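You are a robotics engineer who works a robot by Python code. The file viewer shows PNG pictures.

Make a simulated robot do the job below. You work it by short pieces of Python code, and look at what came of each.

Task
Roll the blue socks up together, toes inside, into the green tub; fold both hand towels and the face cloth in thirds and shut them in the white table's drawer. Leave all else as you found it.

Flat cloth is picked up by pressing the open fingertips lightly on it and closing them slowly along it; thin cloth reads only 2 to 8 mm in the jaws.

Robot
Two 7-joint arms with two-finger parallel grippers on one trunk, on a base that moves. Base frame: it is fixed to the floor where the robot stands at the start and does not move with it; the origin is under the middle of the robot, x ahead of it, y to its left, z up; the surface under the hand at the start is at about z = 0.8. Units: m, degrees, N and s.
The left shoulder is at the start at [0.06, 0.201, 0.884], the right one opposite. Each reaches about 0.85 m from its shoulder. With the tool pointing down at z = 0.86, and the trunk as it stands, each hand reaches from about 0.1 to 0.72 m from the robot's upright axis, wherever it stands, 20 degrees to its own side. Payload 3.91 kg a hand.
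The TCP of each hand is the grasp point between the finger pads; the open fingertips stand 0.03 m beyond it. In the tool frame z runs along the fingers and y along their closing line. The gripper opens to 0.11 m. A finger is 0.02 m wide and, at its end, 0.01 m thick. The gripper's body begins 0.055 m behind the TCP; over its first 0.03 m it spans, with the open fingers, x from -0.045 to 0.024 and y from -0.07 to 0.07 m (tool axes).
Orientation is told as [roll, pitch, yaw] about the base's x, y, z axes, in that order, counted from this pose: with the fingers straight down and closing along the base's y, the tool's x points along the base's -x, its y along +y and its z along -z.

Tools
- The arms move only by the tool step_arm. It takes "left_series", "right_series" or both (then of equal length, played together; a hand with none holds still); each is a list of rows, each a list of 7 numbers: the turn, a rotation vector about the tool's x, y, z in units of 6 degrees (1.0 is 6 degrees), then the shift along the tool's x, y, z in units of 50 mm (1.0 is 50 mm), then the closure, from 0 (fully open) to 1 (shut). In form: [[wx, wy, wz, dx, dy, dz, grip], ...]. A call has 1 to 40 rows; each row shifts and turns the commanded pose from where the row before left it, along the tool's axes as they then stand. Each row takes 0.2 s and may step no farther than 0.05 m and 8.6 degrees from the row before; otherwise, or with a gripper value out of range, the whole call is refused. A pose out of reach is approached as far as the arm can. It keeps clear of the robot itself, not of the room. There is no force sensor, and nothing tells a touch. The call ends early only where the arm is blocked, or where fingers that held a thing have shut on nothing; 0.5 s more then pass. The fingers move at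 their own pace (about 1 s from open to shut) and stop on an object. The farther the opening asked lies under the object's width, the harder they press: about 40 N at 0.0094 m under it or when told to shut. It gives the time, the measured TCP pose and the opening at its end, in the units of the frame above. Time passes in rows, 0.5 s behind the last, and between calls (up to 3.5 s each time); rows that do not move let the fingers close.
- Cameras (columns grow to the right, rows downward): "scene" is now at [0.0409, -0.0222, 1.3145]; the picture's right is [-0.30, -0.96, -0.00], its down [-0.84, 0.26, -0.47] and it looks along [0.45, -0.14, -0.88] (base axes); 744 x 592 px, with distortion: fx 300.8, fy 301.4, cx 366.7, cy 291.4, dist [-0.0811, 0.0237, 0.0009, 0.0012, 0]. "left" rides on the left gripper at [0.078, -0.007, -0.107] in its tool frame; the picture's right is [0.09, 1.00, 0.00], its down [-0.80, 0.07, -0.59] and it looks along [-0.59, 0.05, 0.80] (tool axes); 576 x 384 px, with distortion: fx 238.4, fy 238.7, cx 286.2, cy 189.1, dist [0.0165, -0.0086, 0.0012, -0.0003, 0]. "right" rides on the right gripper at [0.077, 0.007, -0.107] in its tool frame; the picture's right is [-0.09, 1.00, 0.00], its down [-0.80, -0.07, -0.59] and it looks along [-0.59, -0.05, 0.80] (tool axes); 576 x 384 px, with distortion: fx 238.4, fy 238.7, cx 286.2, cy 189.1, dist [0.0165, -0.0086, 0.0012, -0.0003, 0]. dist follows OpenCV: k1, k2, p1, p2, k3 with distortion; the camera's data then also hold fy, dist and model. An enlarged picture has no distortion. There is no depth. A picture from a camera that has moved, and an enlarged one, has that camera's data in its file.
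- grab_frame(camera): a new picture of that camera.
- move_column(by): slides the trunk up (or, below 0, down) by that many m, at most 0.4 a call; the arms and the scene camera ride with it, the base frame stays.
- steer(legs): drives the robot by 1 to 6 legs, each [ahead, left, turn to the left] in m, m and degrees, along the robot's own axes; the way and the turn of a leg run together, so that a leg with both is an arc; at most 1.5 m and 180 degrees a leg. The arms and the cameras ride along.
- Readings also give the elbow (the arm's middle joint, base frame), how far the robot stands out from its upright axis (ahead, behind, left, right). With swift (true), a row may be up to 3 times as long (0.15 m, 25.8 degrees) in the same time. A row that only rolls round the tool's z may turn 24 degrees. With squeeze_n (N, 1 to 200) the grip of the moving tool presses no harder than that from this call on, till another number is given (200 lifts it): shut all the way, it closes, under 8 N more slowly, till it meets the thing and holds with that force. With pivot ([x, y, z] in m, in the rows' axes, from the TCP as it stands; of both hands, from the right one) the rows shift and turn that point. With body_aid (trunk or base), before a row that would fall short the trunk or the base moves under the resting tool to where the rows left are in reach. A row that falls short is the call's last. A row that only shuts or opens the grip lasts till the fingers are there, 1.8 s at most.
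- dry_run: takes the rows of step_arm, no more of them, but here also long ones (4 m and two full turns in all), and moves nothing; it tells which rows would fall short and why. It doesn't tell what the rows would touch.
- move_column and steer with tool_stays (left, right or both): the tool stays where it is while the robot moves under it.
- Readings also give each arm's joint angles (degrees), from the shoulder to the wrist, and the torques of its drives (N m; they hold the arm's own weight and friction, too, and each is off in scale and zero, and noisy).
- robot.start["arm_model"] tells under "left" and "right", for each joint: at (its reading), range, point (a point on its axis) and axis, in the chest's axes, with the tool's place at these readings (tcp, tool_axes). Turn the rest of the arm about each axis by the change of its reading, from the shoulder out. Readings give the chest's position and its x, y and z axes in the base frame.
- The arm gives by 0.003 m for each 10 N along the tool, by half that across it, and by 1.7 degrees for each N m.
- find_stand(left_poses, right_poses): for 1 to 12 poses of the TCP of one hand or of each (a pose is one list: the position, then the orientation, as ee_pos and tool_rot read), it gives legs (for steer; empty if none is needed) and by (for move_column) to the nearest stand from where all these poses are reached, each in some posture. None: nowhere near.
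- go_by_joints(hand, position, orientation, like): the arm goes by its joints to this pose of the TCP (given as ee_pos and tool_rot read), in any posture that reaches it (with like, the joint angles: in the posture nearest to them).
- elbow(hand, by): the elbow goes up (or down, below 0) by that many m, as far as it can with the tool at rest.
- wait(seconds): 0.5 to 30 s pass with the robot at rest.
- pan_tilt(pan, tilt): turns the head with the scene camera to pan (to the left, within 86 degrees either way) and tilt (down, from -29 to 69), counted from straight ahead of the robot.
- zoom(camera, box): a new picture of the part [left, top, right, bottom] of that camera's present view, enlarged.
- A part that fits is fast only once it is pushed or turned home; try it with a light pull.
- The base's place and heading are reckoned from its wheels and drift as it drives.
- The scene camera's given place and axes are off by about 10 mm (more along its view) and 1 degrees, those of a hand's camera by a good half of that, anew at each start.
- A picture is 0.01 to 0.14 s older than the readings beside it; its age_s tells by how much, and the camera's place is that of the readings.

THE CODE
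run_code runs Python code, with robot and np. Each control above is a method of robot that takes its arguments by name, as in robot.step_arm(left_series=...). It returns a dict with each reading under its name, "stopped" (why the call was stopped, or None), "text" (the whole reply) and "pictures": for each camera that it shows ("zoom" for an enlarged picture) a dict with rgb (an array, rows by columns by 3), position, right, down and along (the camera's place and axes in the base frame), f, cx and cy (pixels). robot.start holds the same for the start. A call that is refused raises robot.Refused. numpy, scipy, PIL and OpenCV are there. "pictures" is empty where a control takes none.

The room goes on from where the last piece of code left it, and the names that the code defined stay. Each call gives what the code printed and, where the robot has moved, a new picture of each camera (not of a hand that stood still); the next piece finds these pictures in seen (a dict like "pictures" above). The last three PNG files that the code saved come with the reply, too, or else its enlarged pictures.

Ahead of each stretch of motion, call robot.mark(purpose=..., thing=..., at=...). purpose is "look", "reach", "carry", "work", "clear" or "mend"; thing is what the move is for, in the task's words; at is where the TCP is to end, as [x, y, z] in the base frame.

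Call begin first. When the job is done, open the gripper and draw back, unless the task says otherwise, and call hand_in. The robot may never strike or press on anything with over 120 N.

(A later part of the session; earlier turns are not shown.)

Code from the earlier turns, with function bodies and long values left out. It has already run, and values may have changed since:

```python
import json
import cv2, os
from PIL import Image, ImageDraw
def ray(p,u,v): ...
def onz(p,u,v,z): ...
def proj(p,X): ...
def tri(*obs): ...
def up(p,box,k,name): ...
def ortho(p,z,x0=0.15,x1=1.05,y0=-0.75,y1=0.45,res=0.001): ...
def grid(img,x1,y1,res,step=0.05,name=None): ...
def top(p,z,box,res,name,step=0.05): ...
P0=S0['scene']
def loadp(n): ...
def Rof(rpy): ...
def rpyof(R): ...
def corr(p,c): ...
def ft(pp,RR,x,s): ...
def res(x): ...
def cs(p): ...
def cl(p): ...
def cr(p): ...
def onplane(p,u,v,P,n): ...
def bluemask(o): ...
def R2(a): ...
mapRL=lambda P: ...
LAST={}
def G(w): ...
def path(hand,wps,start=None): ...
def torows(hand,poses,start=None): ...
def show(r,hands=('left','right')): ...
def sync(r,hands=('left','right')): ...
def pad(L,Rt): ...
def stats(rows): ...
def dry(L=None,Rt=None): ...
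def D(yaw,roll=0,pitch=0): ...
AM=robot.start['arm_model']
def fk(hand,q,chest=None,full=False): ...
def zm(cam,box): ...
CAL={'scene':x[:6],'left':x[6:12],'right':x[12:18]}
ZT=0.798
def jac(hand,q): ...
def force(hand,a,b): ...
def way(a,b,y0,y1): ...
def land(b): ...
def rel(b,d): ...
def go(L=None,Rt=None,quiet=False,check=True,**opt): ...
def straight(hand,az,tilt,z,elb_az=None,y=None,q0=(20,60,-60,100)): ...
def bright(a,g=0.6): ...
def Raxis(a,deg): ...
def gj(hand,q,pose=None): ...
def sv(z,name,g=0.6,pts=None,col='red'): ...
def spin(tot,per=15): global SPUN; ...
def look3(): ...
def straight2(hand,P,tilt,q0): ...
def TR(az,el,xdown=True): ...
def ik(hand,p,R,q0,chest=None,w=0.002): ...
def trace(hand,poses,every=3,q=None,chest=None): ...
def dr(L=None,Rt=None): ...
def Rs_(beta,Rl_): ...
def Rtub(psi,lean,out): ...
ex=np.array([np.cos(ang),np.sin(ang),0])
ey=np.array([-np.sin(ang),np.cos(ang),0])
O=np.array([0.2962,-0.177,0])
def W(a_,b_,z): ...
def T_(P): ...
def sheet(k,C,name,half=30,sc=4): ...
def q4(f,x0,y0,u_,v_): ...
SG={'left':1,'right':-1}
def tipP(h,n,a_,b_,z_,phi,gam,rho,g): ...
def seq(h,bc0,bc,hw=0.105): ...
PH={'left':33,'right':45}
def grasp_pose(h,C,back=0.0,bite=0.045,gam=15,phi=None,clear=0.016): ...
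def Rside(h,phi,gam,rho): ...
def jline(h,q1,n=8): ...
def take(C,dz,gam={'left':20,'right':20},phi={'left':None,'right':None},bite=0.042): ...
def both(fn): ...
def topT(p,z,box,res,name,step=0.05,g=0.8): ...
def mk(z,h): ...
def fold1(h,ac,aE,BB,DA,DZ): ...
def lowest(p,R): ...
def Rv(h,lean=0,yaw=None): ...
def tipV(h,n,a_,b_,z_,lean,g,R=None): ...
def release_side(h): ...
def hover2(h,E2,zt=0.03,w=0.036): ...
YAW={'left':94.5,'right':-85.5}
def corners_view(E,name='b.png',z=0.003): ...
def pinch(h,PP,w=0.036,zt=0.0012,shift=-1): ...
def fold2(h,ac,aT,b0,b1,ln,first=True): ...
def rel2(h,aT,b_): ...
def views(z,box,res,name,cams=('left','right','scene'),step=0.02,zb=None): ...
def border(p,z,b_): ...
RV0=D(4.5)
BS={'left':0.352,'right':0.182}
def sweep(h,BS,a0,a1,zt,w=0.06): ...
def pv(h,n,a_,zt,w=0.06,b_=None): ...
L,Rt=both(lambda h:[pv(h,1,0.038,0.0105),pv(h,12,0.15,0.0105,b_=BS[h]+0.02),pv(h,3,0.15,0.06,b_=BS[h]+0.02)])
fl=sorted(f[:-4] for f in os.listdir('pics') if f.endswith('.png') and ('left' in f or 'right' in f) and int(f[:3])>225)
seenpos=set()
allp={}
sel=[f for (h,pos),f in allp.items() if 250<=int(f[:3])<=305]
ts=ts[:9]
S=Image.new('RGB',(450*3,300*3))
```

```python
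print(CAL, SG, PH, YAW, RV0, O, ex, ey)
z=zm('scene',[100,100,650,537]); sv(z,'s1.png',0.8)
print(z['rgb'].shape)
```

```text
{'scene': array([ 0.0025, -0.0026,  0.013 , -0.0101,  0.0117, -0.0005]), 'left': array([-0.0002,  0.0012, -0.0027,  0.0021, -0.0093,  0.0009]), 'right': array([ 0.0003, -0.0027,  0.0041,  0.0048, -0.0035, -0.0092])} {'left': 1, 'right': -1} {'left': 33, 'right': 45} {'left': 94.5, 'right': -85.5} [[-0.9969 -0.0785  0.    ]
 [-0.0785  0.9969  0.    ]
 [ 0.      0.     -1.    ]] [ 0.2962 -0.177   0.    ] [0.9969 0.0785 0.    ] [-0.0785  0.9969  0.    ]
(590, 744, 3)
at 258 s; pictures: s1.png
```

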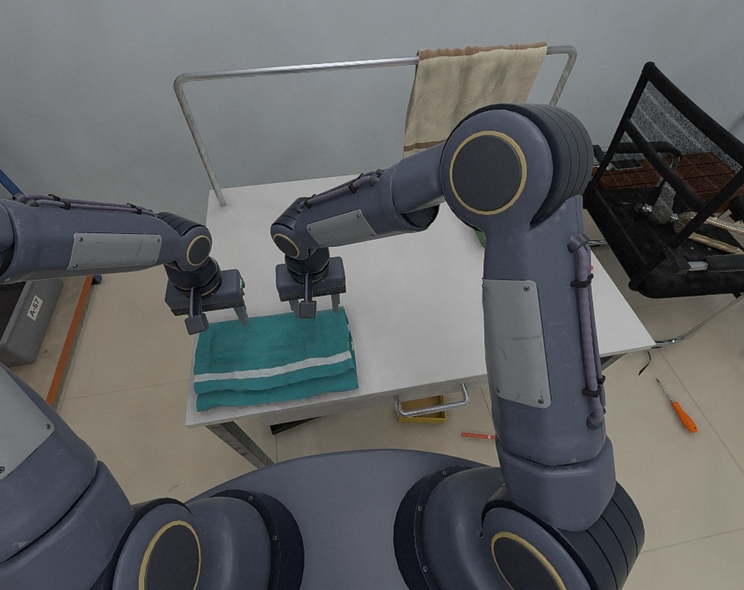

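```python
robot.mark(purpose='reach',thing='face cloth',at=[float(v) for v in W(0.149,-0.066,0.886)])
r=robot.steer(legs=[[0.012,-0.30,4.4]]);sync(r);show(r)
print(r['text'])
```

```text
t 260.6 stopped: None
left [ 0.4226 -0.0566  0.8878] [-0.2, 0.3, 9.4] open 0.0605 err [0. 0. 0.] 0.0 
   q [3.5, 30.6, 6.4, 113.3, -35.4, 42.8, 34.3] tau [-2.71, -10.8, 2.31, -3.35, 0.09, -0.14, -0.19] elb [0.23, 0.033, 1.323]
right [ 0.4507 -0.2245  0.8865] [-0.2, -0.3, 9.2] open 0.0599 err [0. 0. 0.] 0.0 
   q [-28.8, 51.0, 5.5, 95.0, -28.8, 48.9, 50.1] tau [-4.9, -14.54, 1.93, -3.77, 0.01, 0.16, -0.03] elb [0.326, -0.428, 1.297]
time_s: 260.6
left_ee_pos: [0.4226, -0.0566, 0.8878]
left_tool_rot: [-0.2, 0.3, 9.4]
left_opening: 0.0605
left_joint angles: [3.5, 30.6, 6.4, 113.3, -35.4, 42.8, 34.3]
left_joint torques: [-2.71, -10.8, 2.31, -3.35, 0.09, -0.14, -0.19]
left_elbow: [0.23, 0.033, 1.323]
right_ee_pos: [0.4507, -0.2245, 0.8865]
right_tool_rot: [-0.2, -0.3, 9.2]
right_opening: 0.0599
right_joint angles: [-28.8, 51.0, 5.5, 95.0, -28.8, 48.9, 50.1]
right_joint torques: [-4.9, -14.54, 1.93, -3.77, 0.01, 0.16, -0.03]
right_elbow: [0.326, -0.428, 1.297]
trunk travel left (down, up): [-0.498, 0.092]
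robot x, y, heading: [0.0247, -0.2959, 4.8]
stands out: [0.48, 0.29, 0.38, 0.3]
chest position: [0.0262, -0.2952, 1.0534]
chest axes: [[0.9966, 0.0825, -0.002], [-0.0825, 0.9966, -0.0012], [0.0019, 0.0014, 1.0]]
head pan, tilt: [-5.0, 52.0]
at 261 s; pictures: scene, right, left
```

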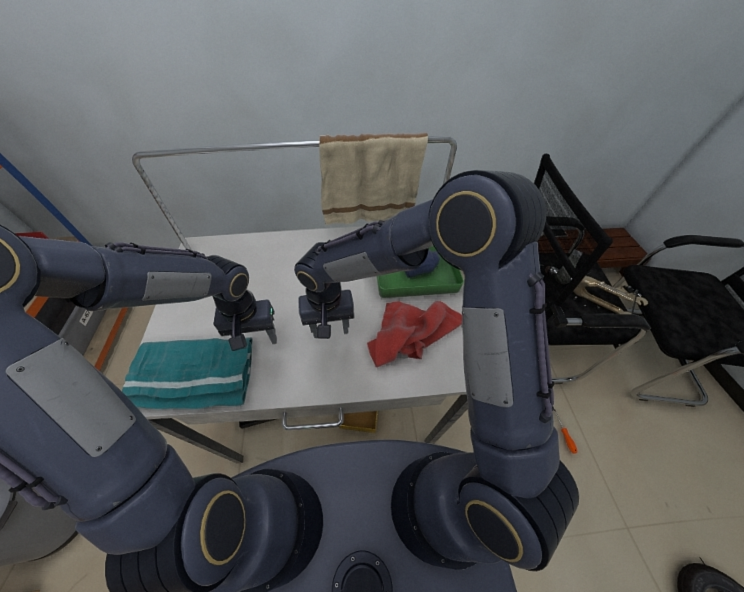

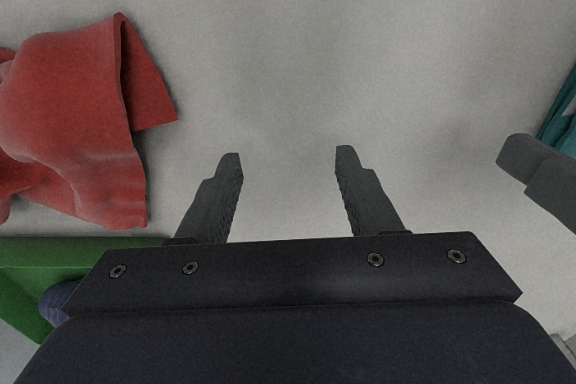

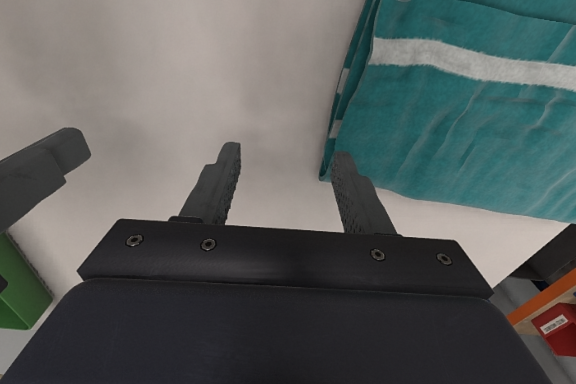

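```python
Zt=zm('scene',[100,190,500,450])
im=topT(Zt,ZT,(-0.06,0.65,-0.5,0.5),0.001,'a.png')
Zr=zm('scene',[355,275,479,374]);sv(Zr,'b.png',0.7)
Zr2=zm('right',[0,0,300,260]);sv(Zr2,'c.png',0.7)
```

```text
at 261 s; pictures: a.png, b.png, c.png
```

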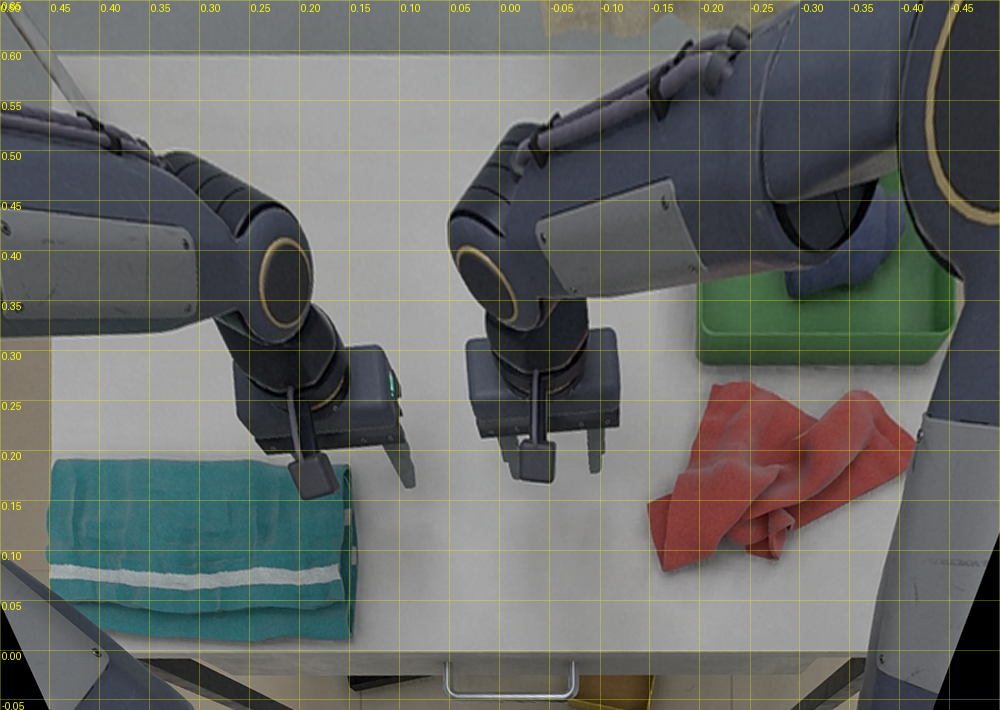

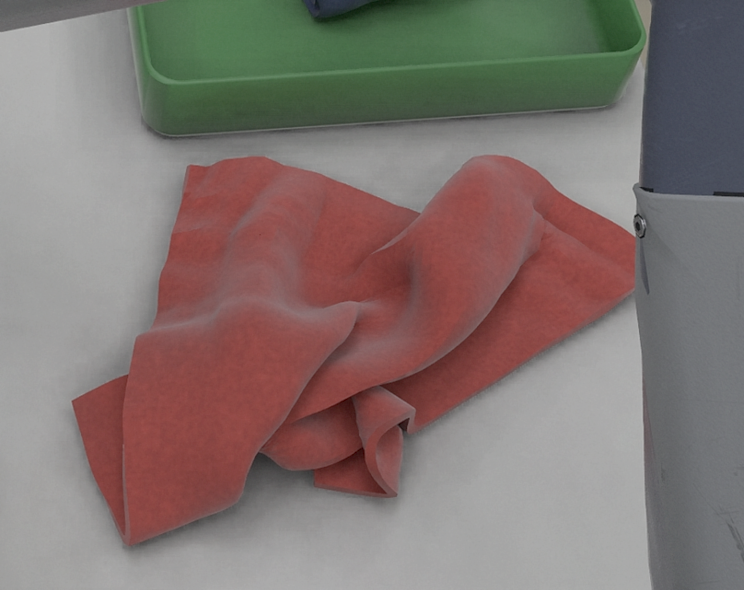

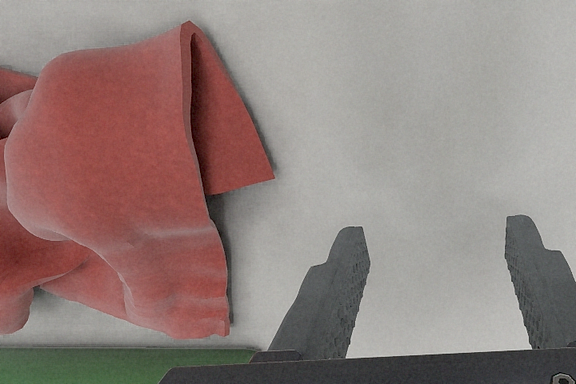

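```python
for nm,u1,u2 in [('C1',(188,166),(228,335)),('C2',(72,400),(275,178)),('fold',(131,545),(190,21))]:
    X,e=tri((Zr,*u1),(Zr2,*u2));print(nm,T_(X).round(4),e,T_(onz(Zr,*u1,ZT+0.003)).round(4),T_(onz(Zr2,*u2,ZT+0.003)).round(4))
for u in [(634,238),(634,290),(545,180),(415,430),(315,485)]: print(u,T_(onz(Zr,*u,ZT+0.003)).round(4))
print('tub base',[T_(onz(Zr,*u,ZT)).round(4) for u in[(170,136),(400,120),(600,108)]])
print('tub rim',[T_(onz(Zr,*u,0.853)).round(4) for u in[(180,88),(400,72),(610,60)]])
print('tub rim R',[T_(onz(Zr2,*u,0.853)).round(4) for u in[(20,350),(200,349)]])
def Dt(y): return D(4.5+y)
def tp(n,a_,b_,zt,R,g): return (n,W(a_,b_,ZT+zt)-0.03*R[:,2],R,g)
L=path('left',[tp(5,0.17,-0.02,0.07,Dt(-3),G(0.055)),tp(9,0.232,-0.225,0.05,Dt(-13),G(0.048))])
Rt=path('right',[tp(5,0.165,-0.21,0.075,Dt(-18),G(0.055)),tp(9,0.20,-0.405,0.05,Dt(-53),G(0.048))])
dr(L,Rt);trace('left',L);trace('right',Rt)
```

```text
C1 [ 0.2583 -0.2117  0.8082] [0.0001, 0.0001] [ 0.2632 -0.2128  0.801 ] [ 0.2658 -0.2177  0.801 ]
C2 [ 0.1415 -0.1463  0.8064] [0.0002, 0.0002] [ 0.1445 -0.1467  0.801 ] [ 0.1434 -0.1488  0.801 ]
fold [ 0.074  -0.1642  0.8065] [0.0003, 0.0003] [ 0.0766 -0.1649  0.801 ] [ 0.0738 -0.167   0.801 ]
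(634, 238) [ 0.2058 -0.4135  0.801 ]
(634, 290) [ 0.1784 -0.4056  0.801 ]
(545, 180) [ 0.2413 -0.3805  0.801 ]
(415, 430) [ 0.1179 -0.292   0.801 ]
(315, 485) [ 0.0964 -0.2448  0.801 ]
tub base [array([ 0.2836, -0.2069,  0.798 ]), array([ 0.284 , -0.3199,  0.798 ]), array([ 0.2832, -0.4195,  0.798 ])]
tub rim [array([ 0.2704, -0.2067,  0.853 ]), array([ 0.2714, -0.3085,  0.853 ]), array([ 0.2705, -0.4068,  0.853 ])]
tub rim R [array([ 0.2261, -0.2991,  0.853 ]), array([ 0.224, -0.194,  0.853])]
L (14, np.float64(0.0281), np.float64(1.58)) R (14, np.float64(0.0333), np.float64(4.54)) every row is in reach
3 [ 0.45  -0.134  0.896] [ -6.  37.   9. 107. -35.  47.  40.] 0.0 [ 0.26 -0.    1.31]
6 [ 0.476 -0.207  0.898] [-14.  45.  11.  98. -35.  52.  43.] 0.0 [ 0.3  -0.04  1.3 ]
9 [ 0.502 -0.276  0.895] [-20.  54.  13.  86. -34.  56.  44.] 0.0 [ 0.33 -0.09  1.27]
12 [ 0.528 -0.342  0.887] [-25.  64.  14.  72. -34.  62.  42.] 0.0 [ 0.35 -0.14  1.24]
3 [ 0.466 -0.319  0.9  ] [-21.  42.   1. 103. -27.  47.  51.] 0.0 [ 0.31 -0.48  1.32]
6 [ 0.483 -0.398  0.903] [-13.  36.  -3. 105. -25.  46.  52.] 0.0 [ 0.3  -0.52  1.33]
9 [ 0.499 -0.469  0.899] [ -6.  34.  -7. 104. -23.  45.  51.] 0.0 [ 0.29 -0.55  1.32]
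12 [ 0.516 -0.53   0.889] [  1.  34. -10. 100. -20.  45.  51.] 0.0 [ 0.3  -0.57  1.32]
at 261 s; pictures: scene
```

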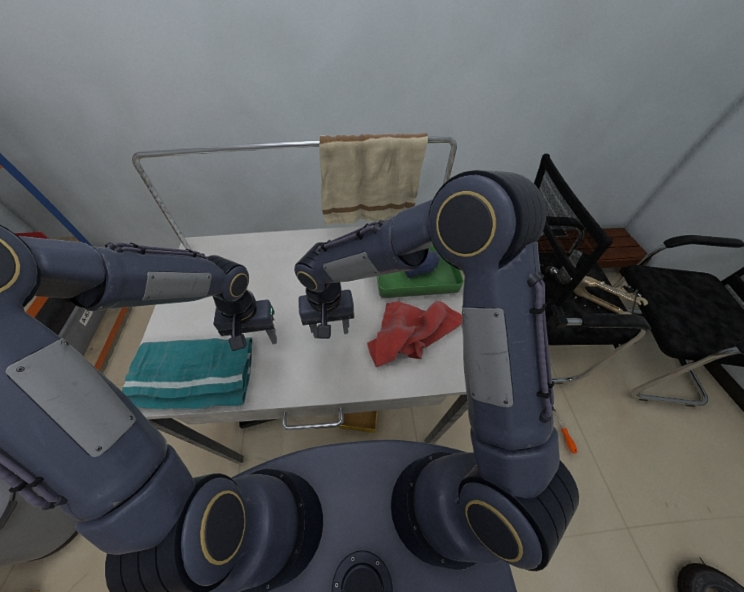

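```python
robot.mark(purpose='reach',thing='face cloth',at=[float(v) for v in W(0.232,-0.225,ZT+0.075)])
L=path('left',[tp(5,0.17,-0.02,0.07,Dt(-3),G(0.055)),tp(9,0.232,-0.225,0.045,Dt(-8),G(0.05))])
Rt=path('right',[tp(5,0.165,-0.21,0.075,Dt(-18),G(0.055)),tp(9,0.20,-0.405,0.045,Dt(-50),G(0.05))])
r=go(L,Rt)
views(ZT+0.004,(0.10,0.30,-0.46,-0.16),0.0004,'a.png',cams=('left','right'))
```

```text
t 264.8 stopped: None
left [ 0.5447 -0.3834  0.8731] [0.3, -0.1, -3.4] open 0.0515 err [-0.0004 -0.0003  0.0001] 0.3 
   q [-28.9, 70.4, 13.1, 61.9, -32.5, 64.5, 45.0] tau [-4.53, -17.44, 2.32, -4.76, -0.02, -0.07, -0.15] elb [0.354, -0.174, 1.214]
right [ 0.5268 -0.5653  0.8729] [0.1, 0.1, -45.6] open 0.0498 err [-0.0006 -0.0002 -0.0001] 0.2 
   q [4.7, 36.4, -10.7, 97.2, -19.0, 43.8, 50.6] tau [-4.29, -13.56, 1.24, -3.7, 0.07, -0.03, -0.11] elb [0.309, -0.585, 1.304]
at 265 s; pictures: scene, right, left, a.png
```

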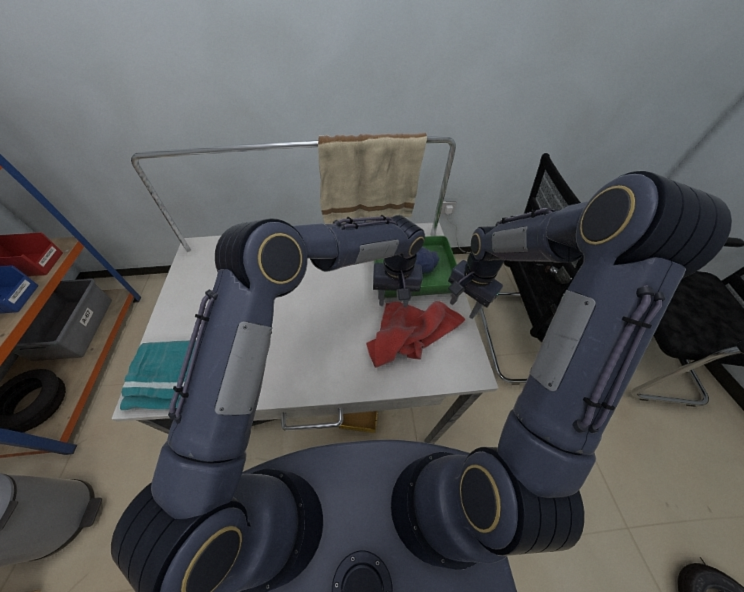

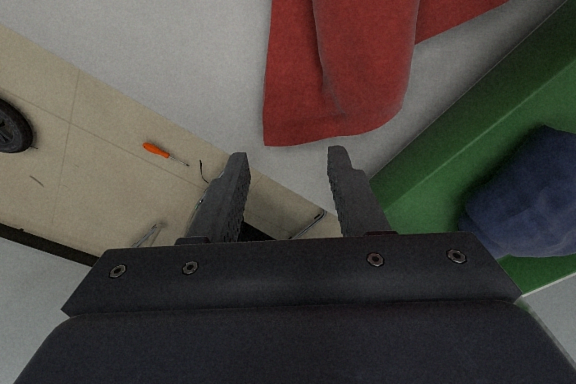

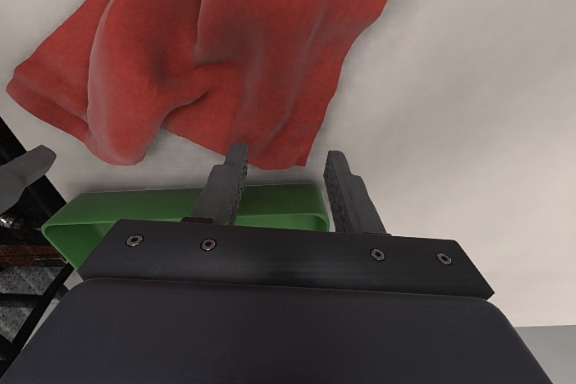

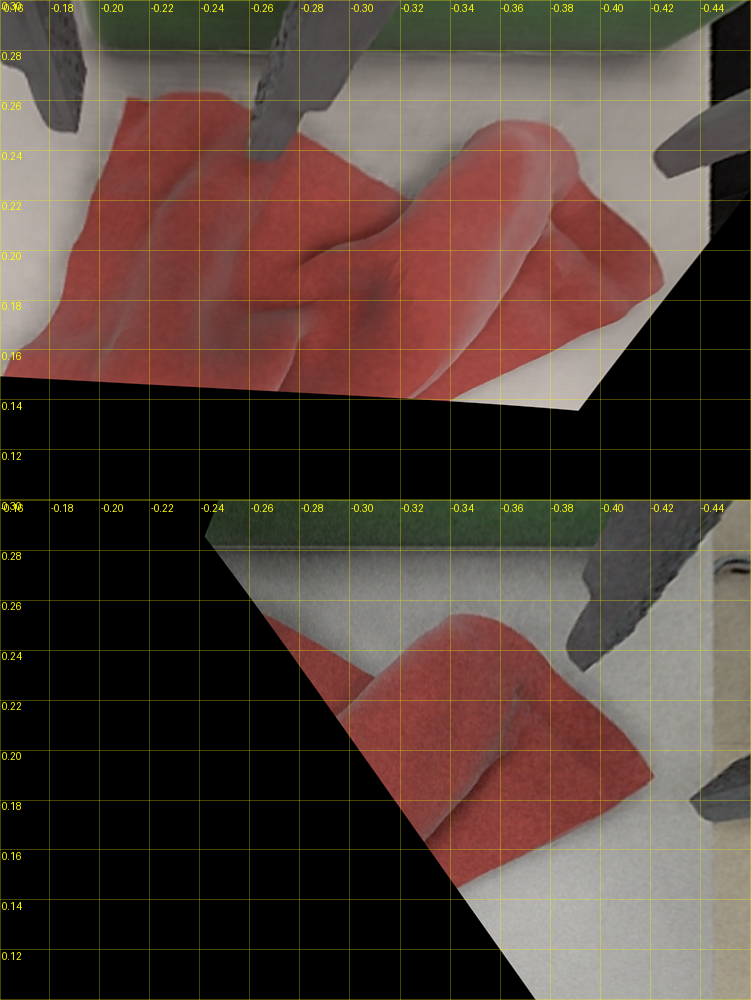

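```python
def pinchY(h,P,yaw,w,zt=0.0005,shift=0.0,n0=3):
    """P: table (a,b) of the TCP; closing along the yawed y; shift: along +y while closing"""
    R=Dt(yaw);d=np.array([-np.sin(np.radians(yaw)),np.cos(np.radians(yaw))]);P=np.array(P);Q=P+d*shift
    return [tp(n0,*P,0.018,R,G(w)),tp(3,*P,zt,R,G(w)),tp(1,*(P+d*shift*0.05),zt,R,G(w-0.004)),tp(6,*Q,zt,R,1.0),tp(1,*Q,zt+0.0005,R,1.0)],Q
robot.mark(purpose='reach',thing='face cloth',at=[float(v) for v in W(0.241,-0.2345,ZT+0.03)])
wl,QL=pinchY('left',(0.241,-0.2345),-8,0.047,shift=0.008)
wr,QR=pinchY('right',(0.197,-0.3955),-44,0.042,shift=-0.008)
L=path('left',wl);Rt=path('right',wr)
L+=path('left',[tp(3,QL[0]-0.004,QL[1],0.025,Dt(-8),1)],start=L[-1]);Rt+=path('right',[tp(3,QR[0],QR[1],0.025,Dt(-42),1)],start=Rt[-1])
r=go(L,Rt)
```

```text
t 274.4 stopped: None
left [ 0.5516 -0.3847  0.853 ] [0.3, -0.1, -3.5] open 0.0042 err [ 0.0002 -0.0005 -0.    ] 0.3 
   q [-28.7, 73.2, 12.1, 59.7, -32.3, 63.4, 44.0] tau [-4.46, -17.35, 2.23, -4.81, -0.04, -0.09, -0.11] elb [0.359, -0.18, 1.199]
right [ 0.5181 -0.5626  0.8529] [0.1, 0.2, -37.7] open 0.0042 err [-0.0004 -0.0006 -0.0001] 0.3 
   q [6.1, 37.8, -9.7, 99.4, -20.9, 40.3, 44.6] tau [-4.72, -13.86, 1.24, -3.15, 0.01, 0.0, -0.07] elb [0.315, -0.588, 1.297]
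at 274 s; pictures: scene, right, left
```

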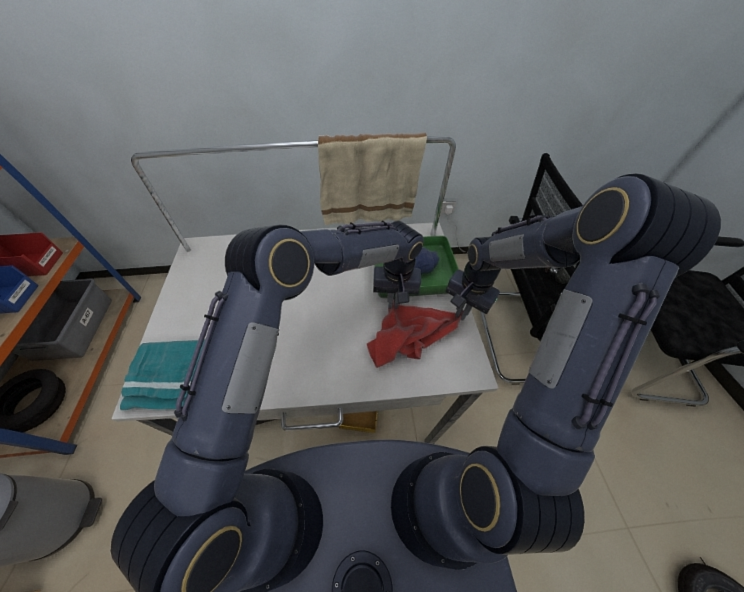

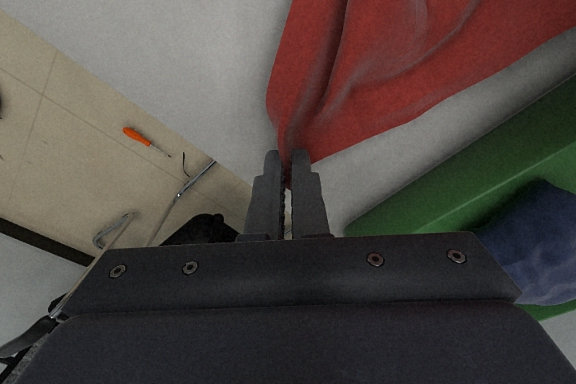

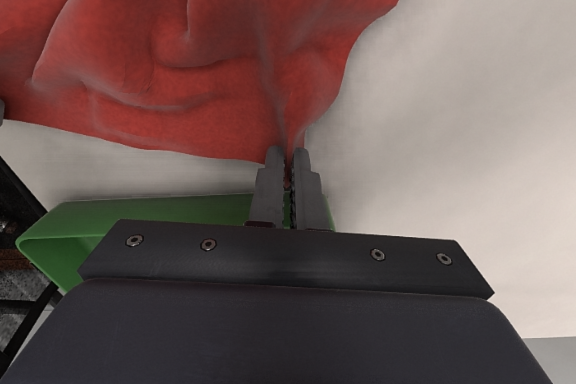

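```python
def tl(n,a_,b_,zt,yaw,lean,g):
    R=Raxis(ey,-lean)@Dt(yaw);return (n,W(a_,b_,ZT+zt)-0.03*R[:,2],R,g)
S_=0.176;BC=-0.01
def carry(h):
    s=SG[h];y0={'left':-8,'right':-42}[h];y1={'left':5,'right':8}[h]
    return [tl(6,0.185+s*0.015,-0.265+s*0.086,0.14,(y0*2+y1)/3,0,1),tl(6,0.10+s*0.006,-0.14+s*S_/2,0.27,(y0+2*y1)/3,8,1),tl(7,0.02,BC+s*S_/2,0.295,y1,15,1)]
L,Rt=both(carry);dr(L,Rt);ql=trace('left',L);qr=trace('right',Rt)
print(AM['left']['range'],AM['right']['range'])
```

```text
L (19, np.float64(0.0394), np.float64(1.52)) R (19, np.float64(0.0375), np.float64(3.08)) every row is in reach
3 [ 0.537 -0.369  0.909] [-29.  65.  13.  65. -31.  66.  46.] 0.0 [ 0.34 -0.16  1.24]
6 [ 0.51  -0.34   0.968] [-28.  54.  14.  74. -29.  69.  48.] 0.0 [ 0.31 -0.13  1.29]
9 [ 0.46  -0.286  1.044] [-28.  36.  14.  88. -28.  70.  51.] 0.0 [ 0.24 -0.07  1.34]
12 [ 0.402 -0.221  1.098] [-26.  17.  15. 101. -26.  71.  50.] 0.0 [ 0.15 -0.01  1.37]
15 [ 0.356 -0.166  1.113] [-24.   3.  14. 111. -25.  71.  47.] 0.0 [0.07 0.02 1.37]
18 [ 0.315 -0.115  1.121] [-22. -11.  11. 119. -23.  72.  41.] 0.0 [-0.    0.04  1.36]
3 [ 0.511 -0.545  0.909] [  3.  31.  -7. 100. -22.  48.  40.] 0.0 [ 0.28 -0.59  1.32]
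6 [ 0.493 -0.514  0.968] [ -2.  23.  -4. 102. -23.  56.  37.] 0.0 [ 0.24 -0.58  1.35]
9 [ 0.454 -0.461  1.044] [-10.  12.   2. 106. -24.  64.  40.] 0.0 [ 0.18 -0.59  1.37]
12 [ 0.404 -0.397  1.098] [-20.   6.   9. 109. -24.  70.  46.] 0.0 [ 0.14 -0.59  1.37]
15 [ 0.364 -0.343  1.113] [-28.   6.  16. 110. -25.  72.  53.] 0.0 [ 0.14 -0.59  1.38]
18 [ 0.327 -0.291  1.121] [-35.   9.  21. 109. -27.  73.  59.] 0.0 [ 0.15 -0.57  1.38]
[[-129.0, 129.0], [-84.0, 118.0], [-147.0, 147.0], [2.0, 152.0], [-164.0, 164.0], [-115.0, 115.0], [-172.0, 172.0]] [[-129.0, 129.0], [-84.0, 118.0], [-147.0, 147.0], [2.0, 152.0], [-164.0, 164.0], [-115.0, 115.0], [-172.0, 172.0]]
at 274 s; pictures: scene
```

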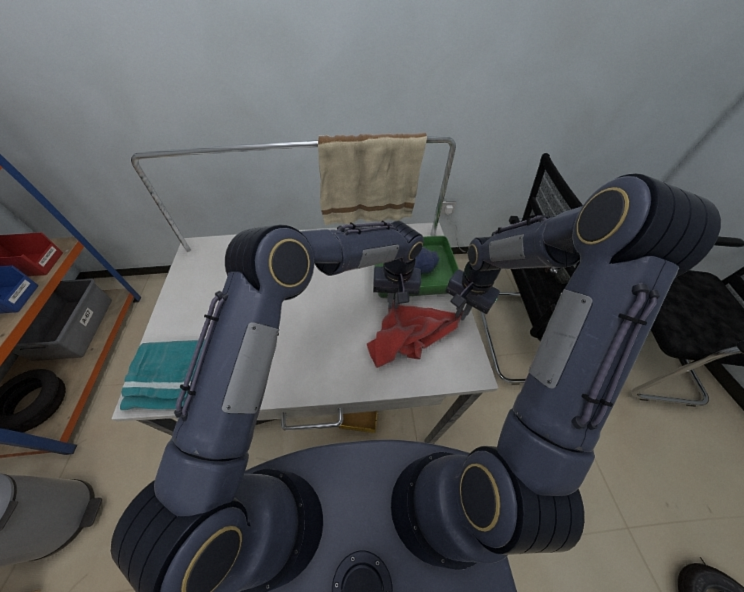

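```python
robot.mark(purpose='carry',thing='face cloth',at=[float(v) for v in L[-1][0]])
r=go(L,Rt)
Z1=zm('scene',[200,260,440,450]);sv(Z1,'a.png',0.7)
```

```text
t 279.4 stopped: None
left [ 0.3018 -0.0987  1.1217] [-1.4, -15.1, 9.7] open 0.0042 err [-0.0005 -0.0004 -0.0003] 0.2 
   q [-18.5, -15.2, 11.6, 120.8, -22.8, 71.6, 38.7] tau [0.3, 0.08, 1.36, -6.76, -0.2, -0.34, 0.01] elb [-0.028, 0.04, 1.35]
right [ 0.3161 -0.2755  1.1223] [-1.8, -15.0, 12.8] open 0.0042 err [ 0.     -0.0018  0.0003] 0.4 
   q [-37.8, 10.1, 21.7, 109.3, -28.0, 72.8, 60.2] tau [-1.99, -5.24, 1.44, -5.52, -0.25, -0.04, -0.17] elb [0.154, -0.568, 1.379]
at 279 s; pictures: scene, right, left, a.png
```

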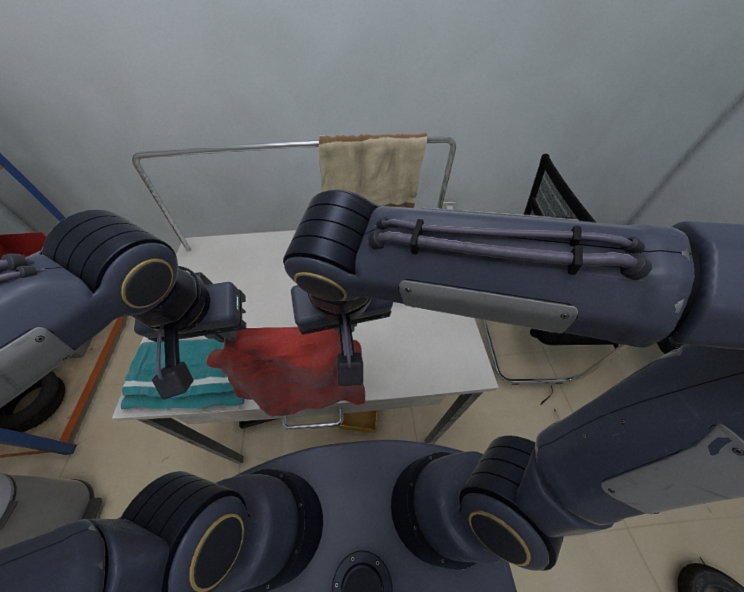

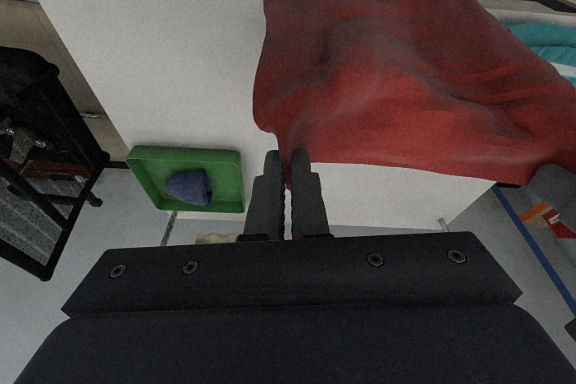

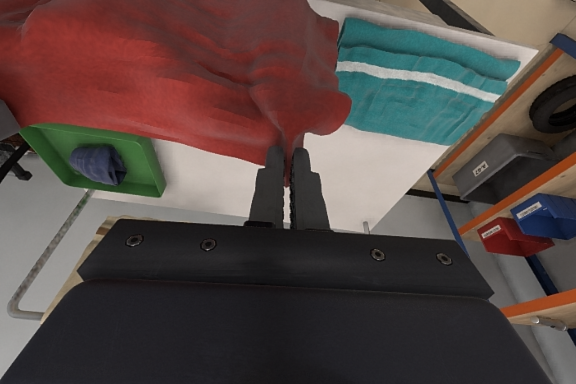

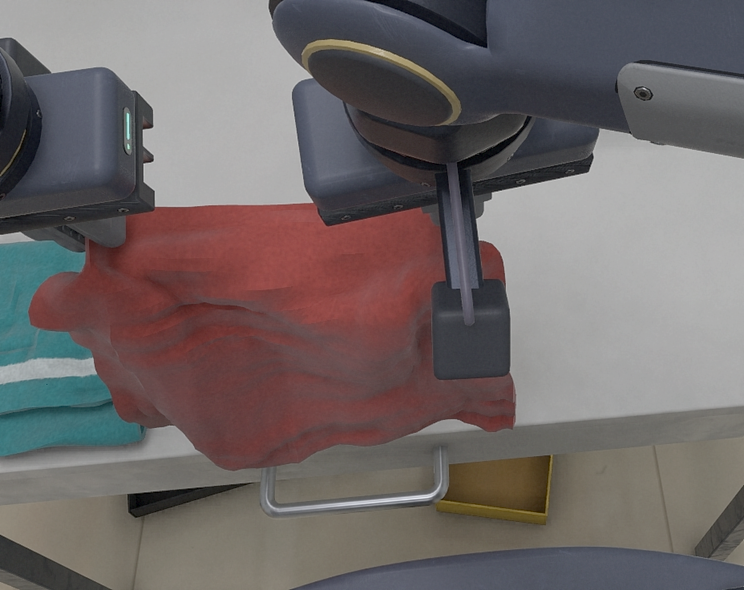

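```python
print([T_(onz(Z1,*u,ZT+0.035)).round(3) for u in[(515,428),(128,421),(240,468)]])
def layc(h):
    s=SG[h];y1={'left':5,'right':8}[h];b=BC+s*S_/2
    return [tl(4,0.07,b,0.245,y1,15,1),tl(4,0.155,b,0.195,y1,14,1),tl(5,0.26,b,0.105,y1,10,1),tl(4,0.335,b,0.035,y1,4,1),tl(4,0.37,b,0.010,y1,0,1)]
L,Rt=both(layc)
robot.mark(purpose='work',thing='face cloth',at=[float(v) for v in L[-1][0]])
r=go(L,Rt)
Z1=zm('scene',[200,220,440,410]);topT(Z1,ZT+0.003,(0.0,0.45,-0.22,0.2),0.0006,'a.png')
```

```text
[array([-0.014, -0.129,  0.833]), array([0.015, 0.147, 0.833]), array([-0.025,  0.064,  0.833])]
t 284.2 stopped: None
left [ 0.6588 -0.0712  0.8377] [0.1, 0.1, 9.5] open 0.0042 err [-0.0001 -0.001  -0.0003] 0.1 
   q [-0.8, 67.9, 4.0, 50.1, -26.5, 65.3, 19.0] tau [-5.23, -18.38, 1.85, -5.17, 0.07, -0.06, -0.08] elb [0.376, -0.026, 1.175]
right [ 0.6722 -0.2469  0.8377] [0.2, -0.1, 12.4] open 0.0042 err [-0.0005 -0.0012 -0.0003] 0.2 
   q [-13.3, 80.4, 13.2, 35.8, -33.7, 73.1, 21.1] tau [-7.4, -21.21, 1.67, -4.07, -0.03, -0.06, -0.1] elb [0.419, -0.413, 1.134]
at 284 s; pictures: scene, right, left, a.png
```

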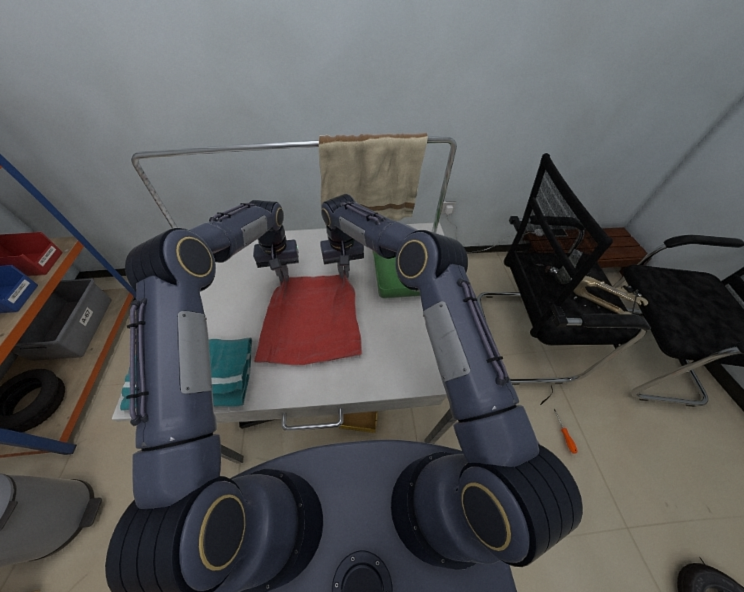

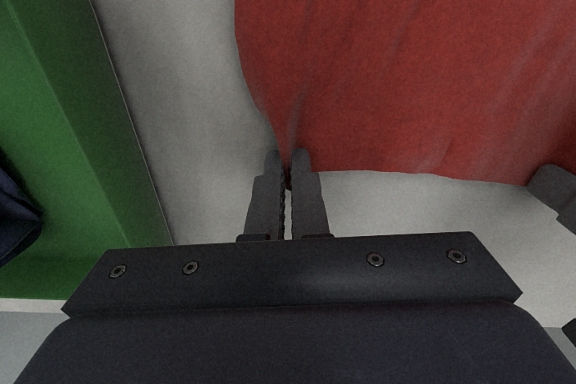

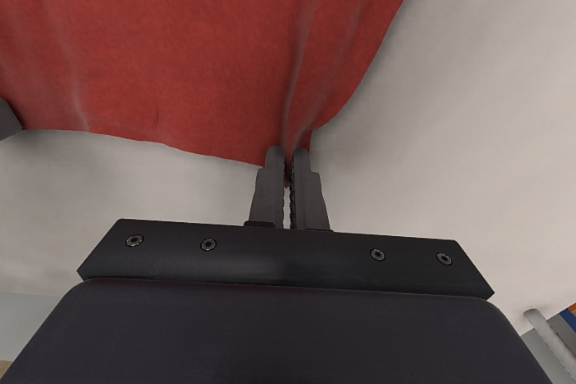

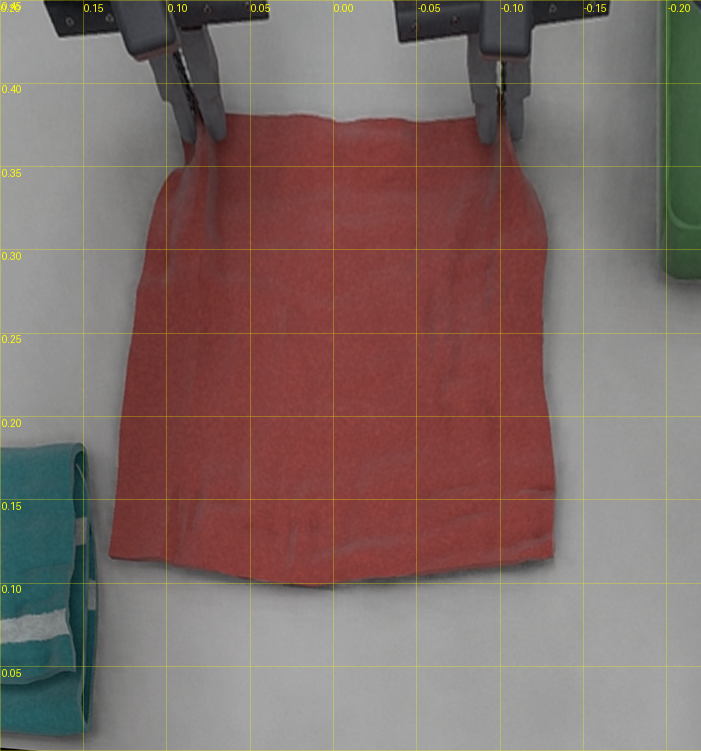

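```python
def opc(h):
    s=SG[h];y1={'left':5,'right':8}[h];b=BC+s*S_/2
    return [tl(2,0.372,b,0.002,y1,0,1),tl(1,0.372,b+s*0.001,0.002,y1,0,G(0.008)),tl(5,0.372,b+s*0.021,0.002,y1,0,G(0.046)),tl(2,0.372,b+s*0.023,0.012,y1,0,G(0.048))]
L,Rt=both(opc)
robot.mark(purpose='work',thing='face cloth',at=[float(v) for v in L[-1][0]])
r=go(L,Rt)
Z1=zm('scene',[230,245,400,380]);topT(Z1,ZT+0.003,(0.05,0.45,-0.22,0.2),0.0006,'a.png');sv(Z1,'b.png',0.7)
```

```text
t 287.0 stopped: None
left [ 0.6594 -0.0481  0.8402] [0.0, 0.1, 9.3] open 0.049 err [ 0.0003 -0.001   0.0002] 0.2 
   q [1.2, 67.2, 4.0, 49.4, -26.2, 65.9, 16.3] tau [-5.78, -18.87, 1.69, -4.86, -0.05, -0.15, -0.1] elb [0.374, -0.014, 1.175]
right [ 0.6767 -0.2697  0.8398] [0.3, 0.0, 12.3] open 0.049 err [ 0.0002 -0.0013 -0.0002] 0.4 
   q [-11.2, 78.4, 12.9, 38.1, -33.5, 72.4, 19.6] tau [-7.37, -21.25, 1.91, -4.17, 0.03, -0.04, -0.02] elb [0.421, -0.429, 1.14]
at 287 s; pictures: scene, right, left, a.png, b.png
```

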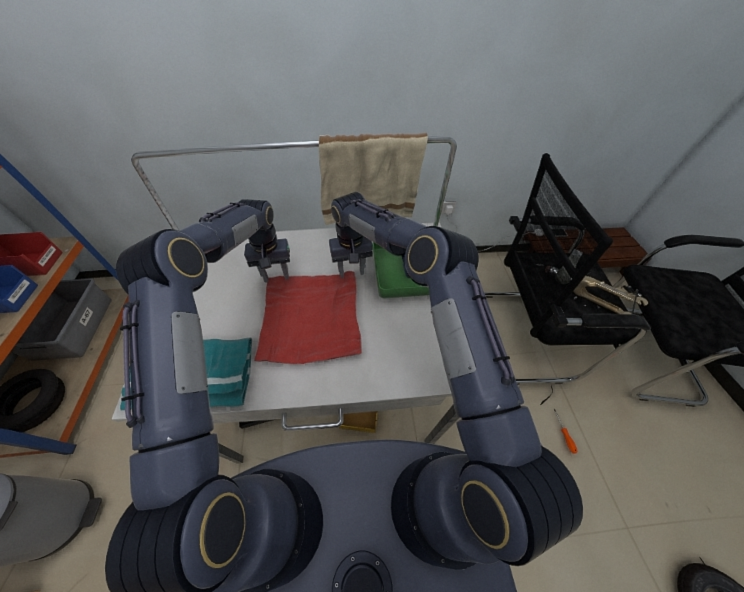

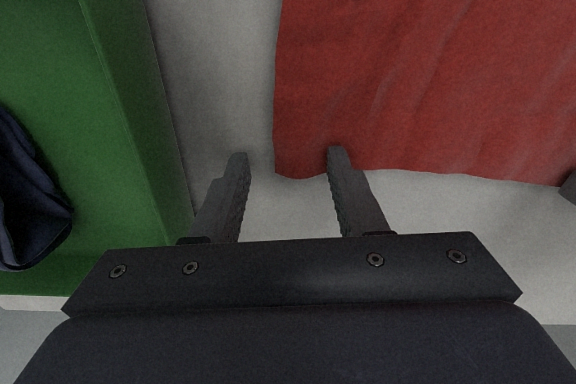

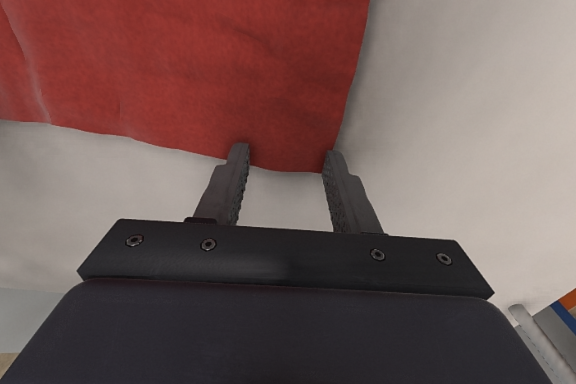

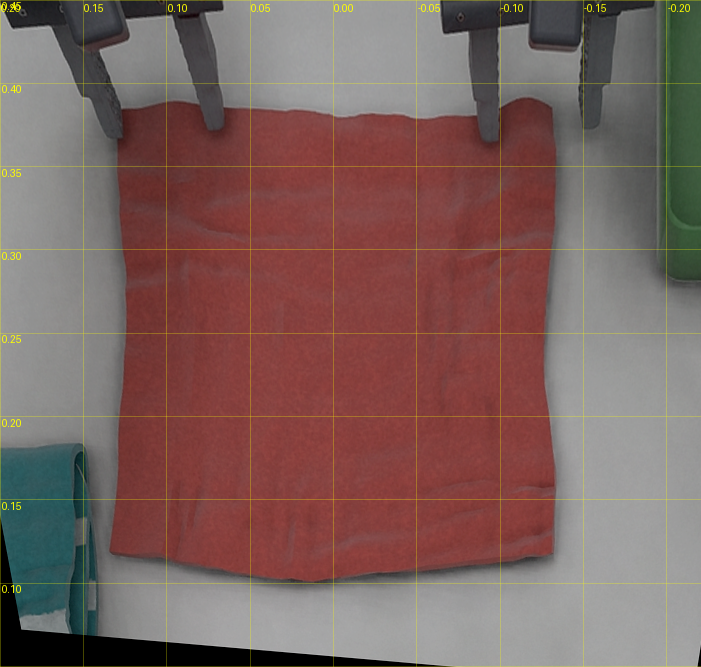

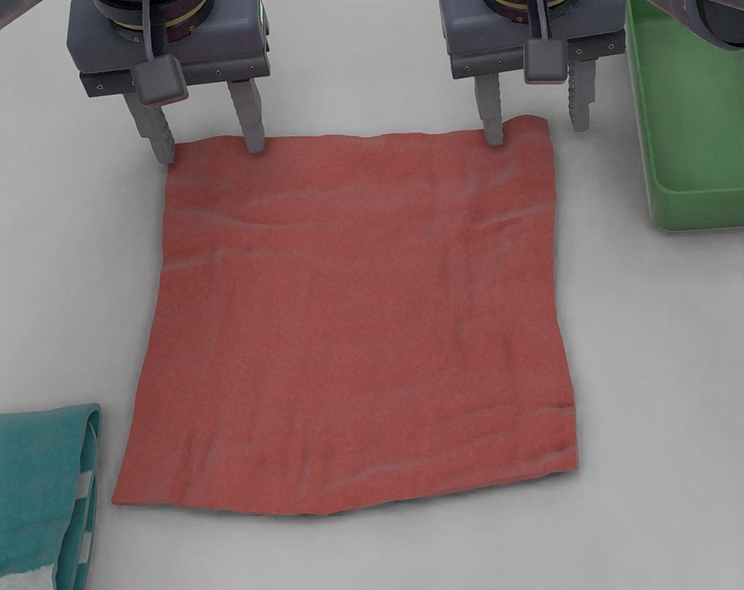

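```python
YO={'left':-90,'right':90}
def tm(h,n,a_,b_,zt,lean,g,dy=0): return tl(n,a_,b_,zt,YO[h]+dy,lean,g)
BM={'left':0.111,'right':-0.110}
def app(h):
    s=SG[h];y1={'left':5,'right':8}[h]
    return [tl(3,0.345,BC+s*0.11,0.04,y1*0.8+YO[h]*0.2,0,G(0.05)),tm(h,10,0.201,BM[h],0.028,0,G(0.052))]
L,Rt=both(app);dr(L,Rt)
robot.mark(purpose='reach',thing='face cloth',at=[float(v) for v in L[-1][0]])
r=go(L,Rt)
views(ZT+0.003,(0.08,0.40,-0.16,0.16),0.0006,'a.png',cams=('left','right'))
```

```text
L (13, np.float64(0.0185), np.float64(7.6)) R (13, np.float64(0.0185), np.float64(6.56)) every row is in reach
t 290.0 stopped: None
left [ 0.4878 -0.0518  0.8556] [0.3, -0.2, -85.9] open 0.0521 err [-0.0001 -0.0012 -0.0004] 0.5 
   q [14.7, 43.1, 19.9, 99.9, -46.8, 49.1, -55.8] tau [-3.96, -13.21, 3.1, -3.26, 0.06, -0.01, -0.13] elb [0.279, 0.066, 1.265]
right [ 0.5052 -0.2721  0.8562] [-0.1, -0.1, 94.7] open 0.0521 err [-0.     -0.0012  0.0002] 0.2 
   q [-6.2, 57.0, 25.0, 90.6, -49.9, 55.8, -31.6] tau [-5.92, -16.09, 3.75, -2.7, -0.05, 0.0, -0.04] elb [0.384, -0.504, 1.237]
at 290 s; pictures: scene, right, left, a.png
```

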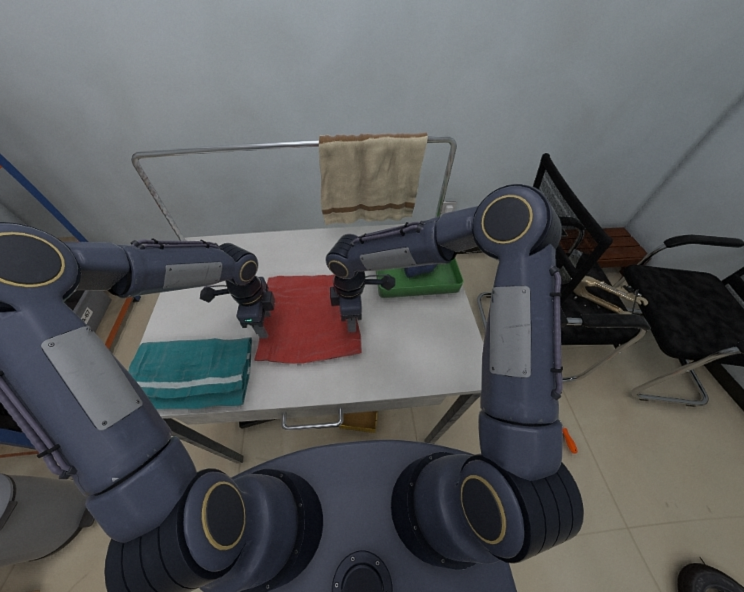

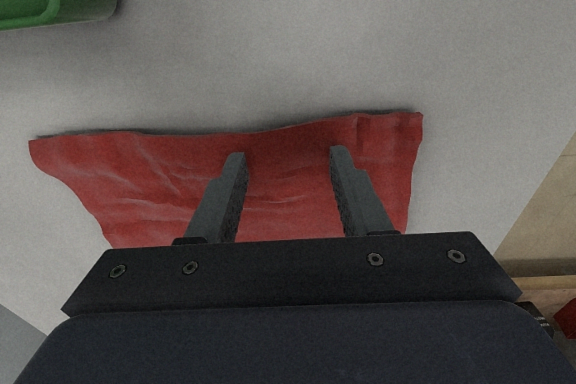

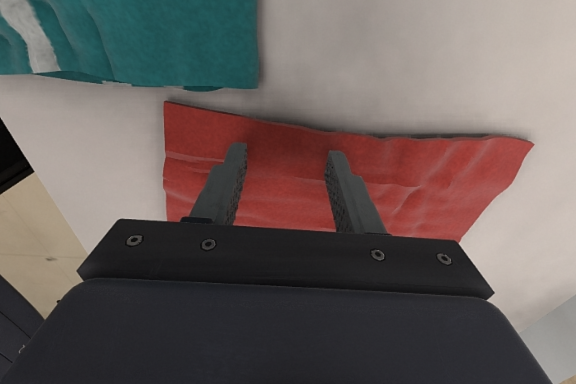

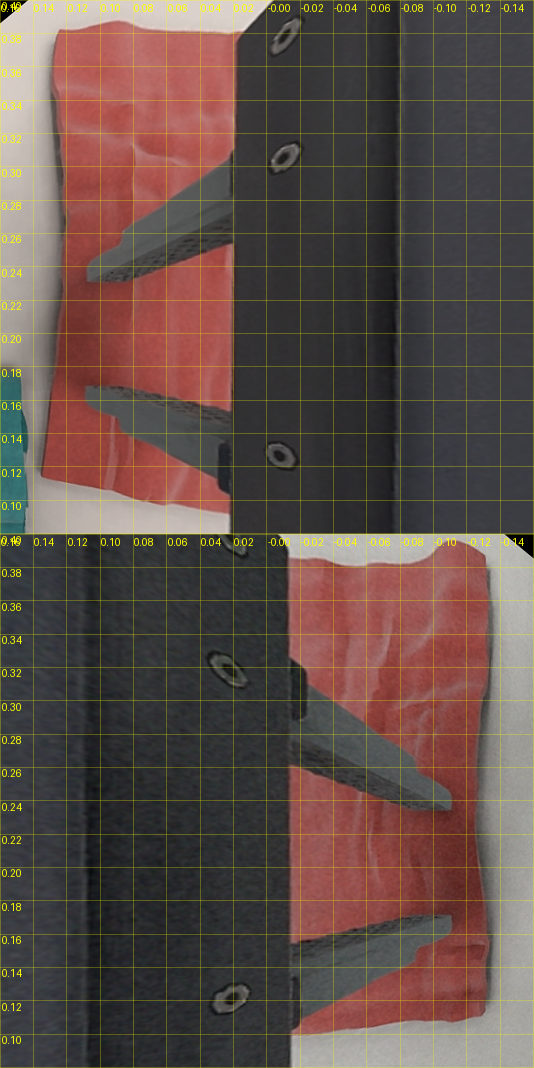

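```python
def pm(h,a_,b_,w,zt,lift=0.03):
    return [tm(h,2,a_,b_,0.012,0,G(w)),tm(h,3,a_,b_,zt,0,G(w)),tm(h,1,a_,b_,zt,0,G(w-0.004)),tm(h,6,a_,b_,zt,0,1.0),tm(h,1,a_,b_,zt+0.0005,0,1.0),tm(h,3,a_,b_,lift,0,1.0)]
L,Rt=both(lambda h:pm(h,0.2005,BM[h],0.052,0.0003))
robot.mark(purpose='reach',thing='face cloth',at=[float(v) for v in W(0.2,0.111,ZT+0.03)])
r=go(L,Rt)
```

```text
t 295.7 stopped: None
left [ 0.4875 -0.0521  0.8587] [0.1, 0.2, -85.6] open 0.0042 err [ 0.0001 -0.0015  0.0007] 0.2 
   q [14.1, 42.8, 19.6, 99.8, -46.3, 49.6, -55.7] tau [-3.62, -13.08, 3.2, -3.51, 0.02, 0.0, -0.18] elb [0.278, 0.064, 1.267]
right [ 0.505  -0.2716  0.8582] [0.0, 0.1, 94.5] open 0.0042 err [ 0.0003 -0.0007  0.0002] 0.1 
   q [-6.0, 57.1, 25.6, 90.3, -50.1, 56.7, -31.2] tau [-5.04, -16.67, 4.3, -2.52, 0.16, 0.19, -0.13] elb [0.385, -0.504, 1.236]
at 296 s; pictures: scene, right, left
```

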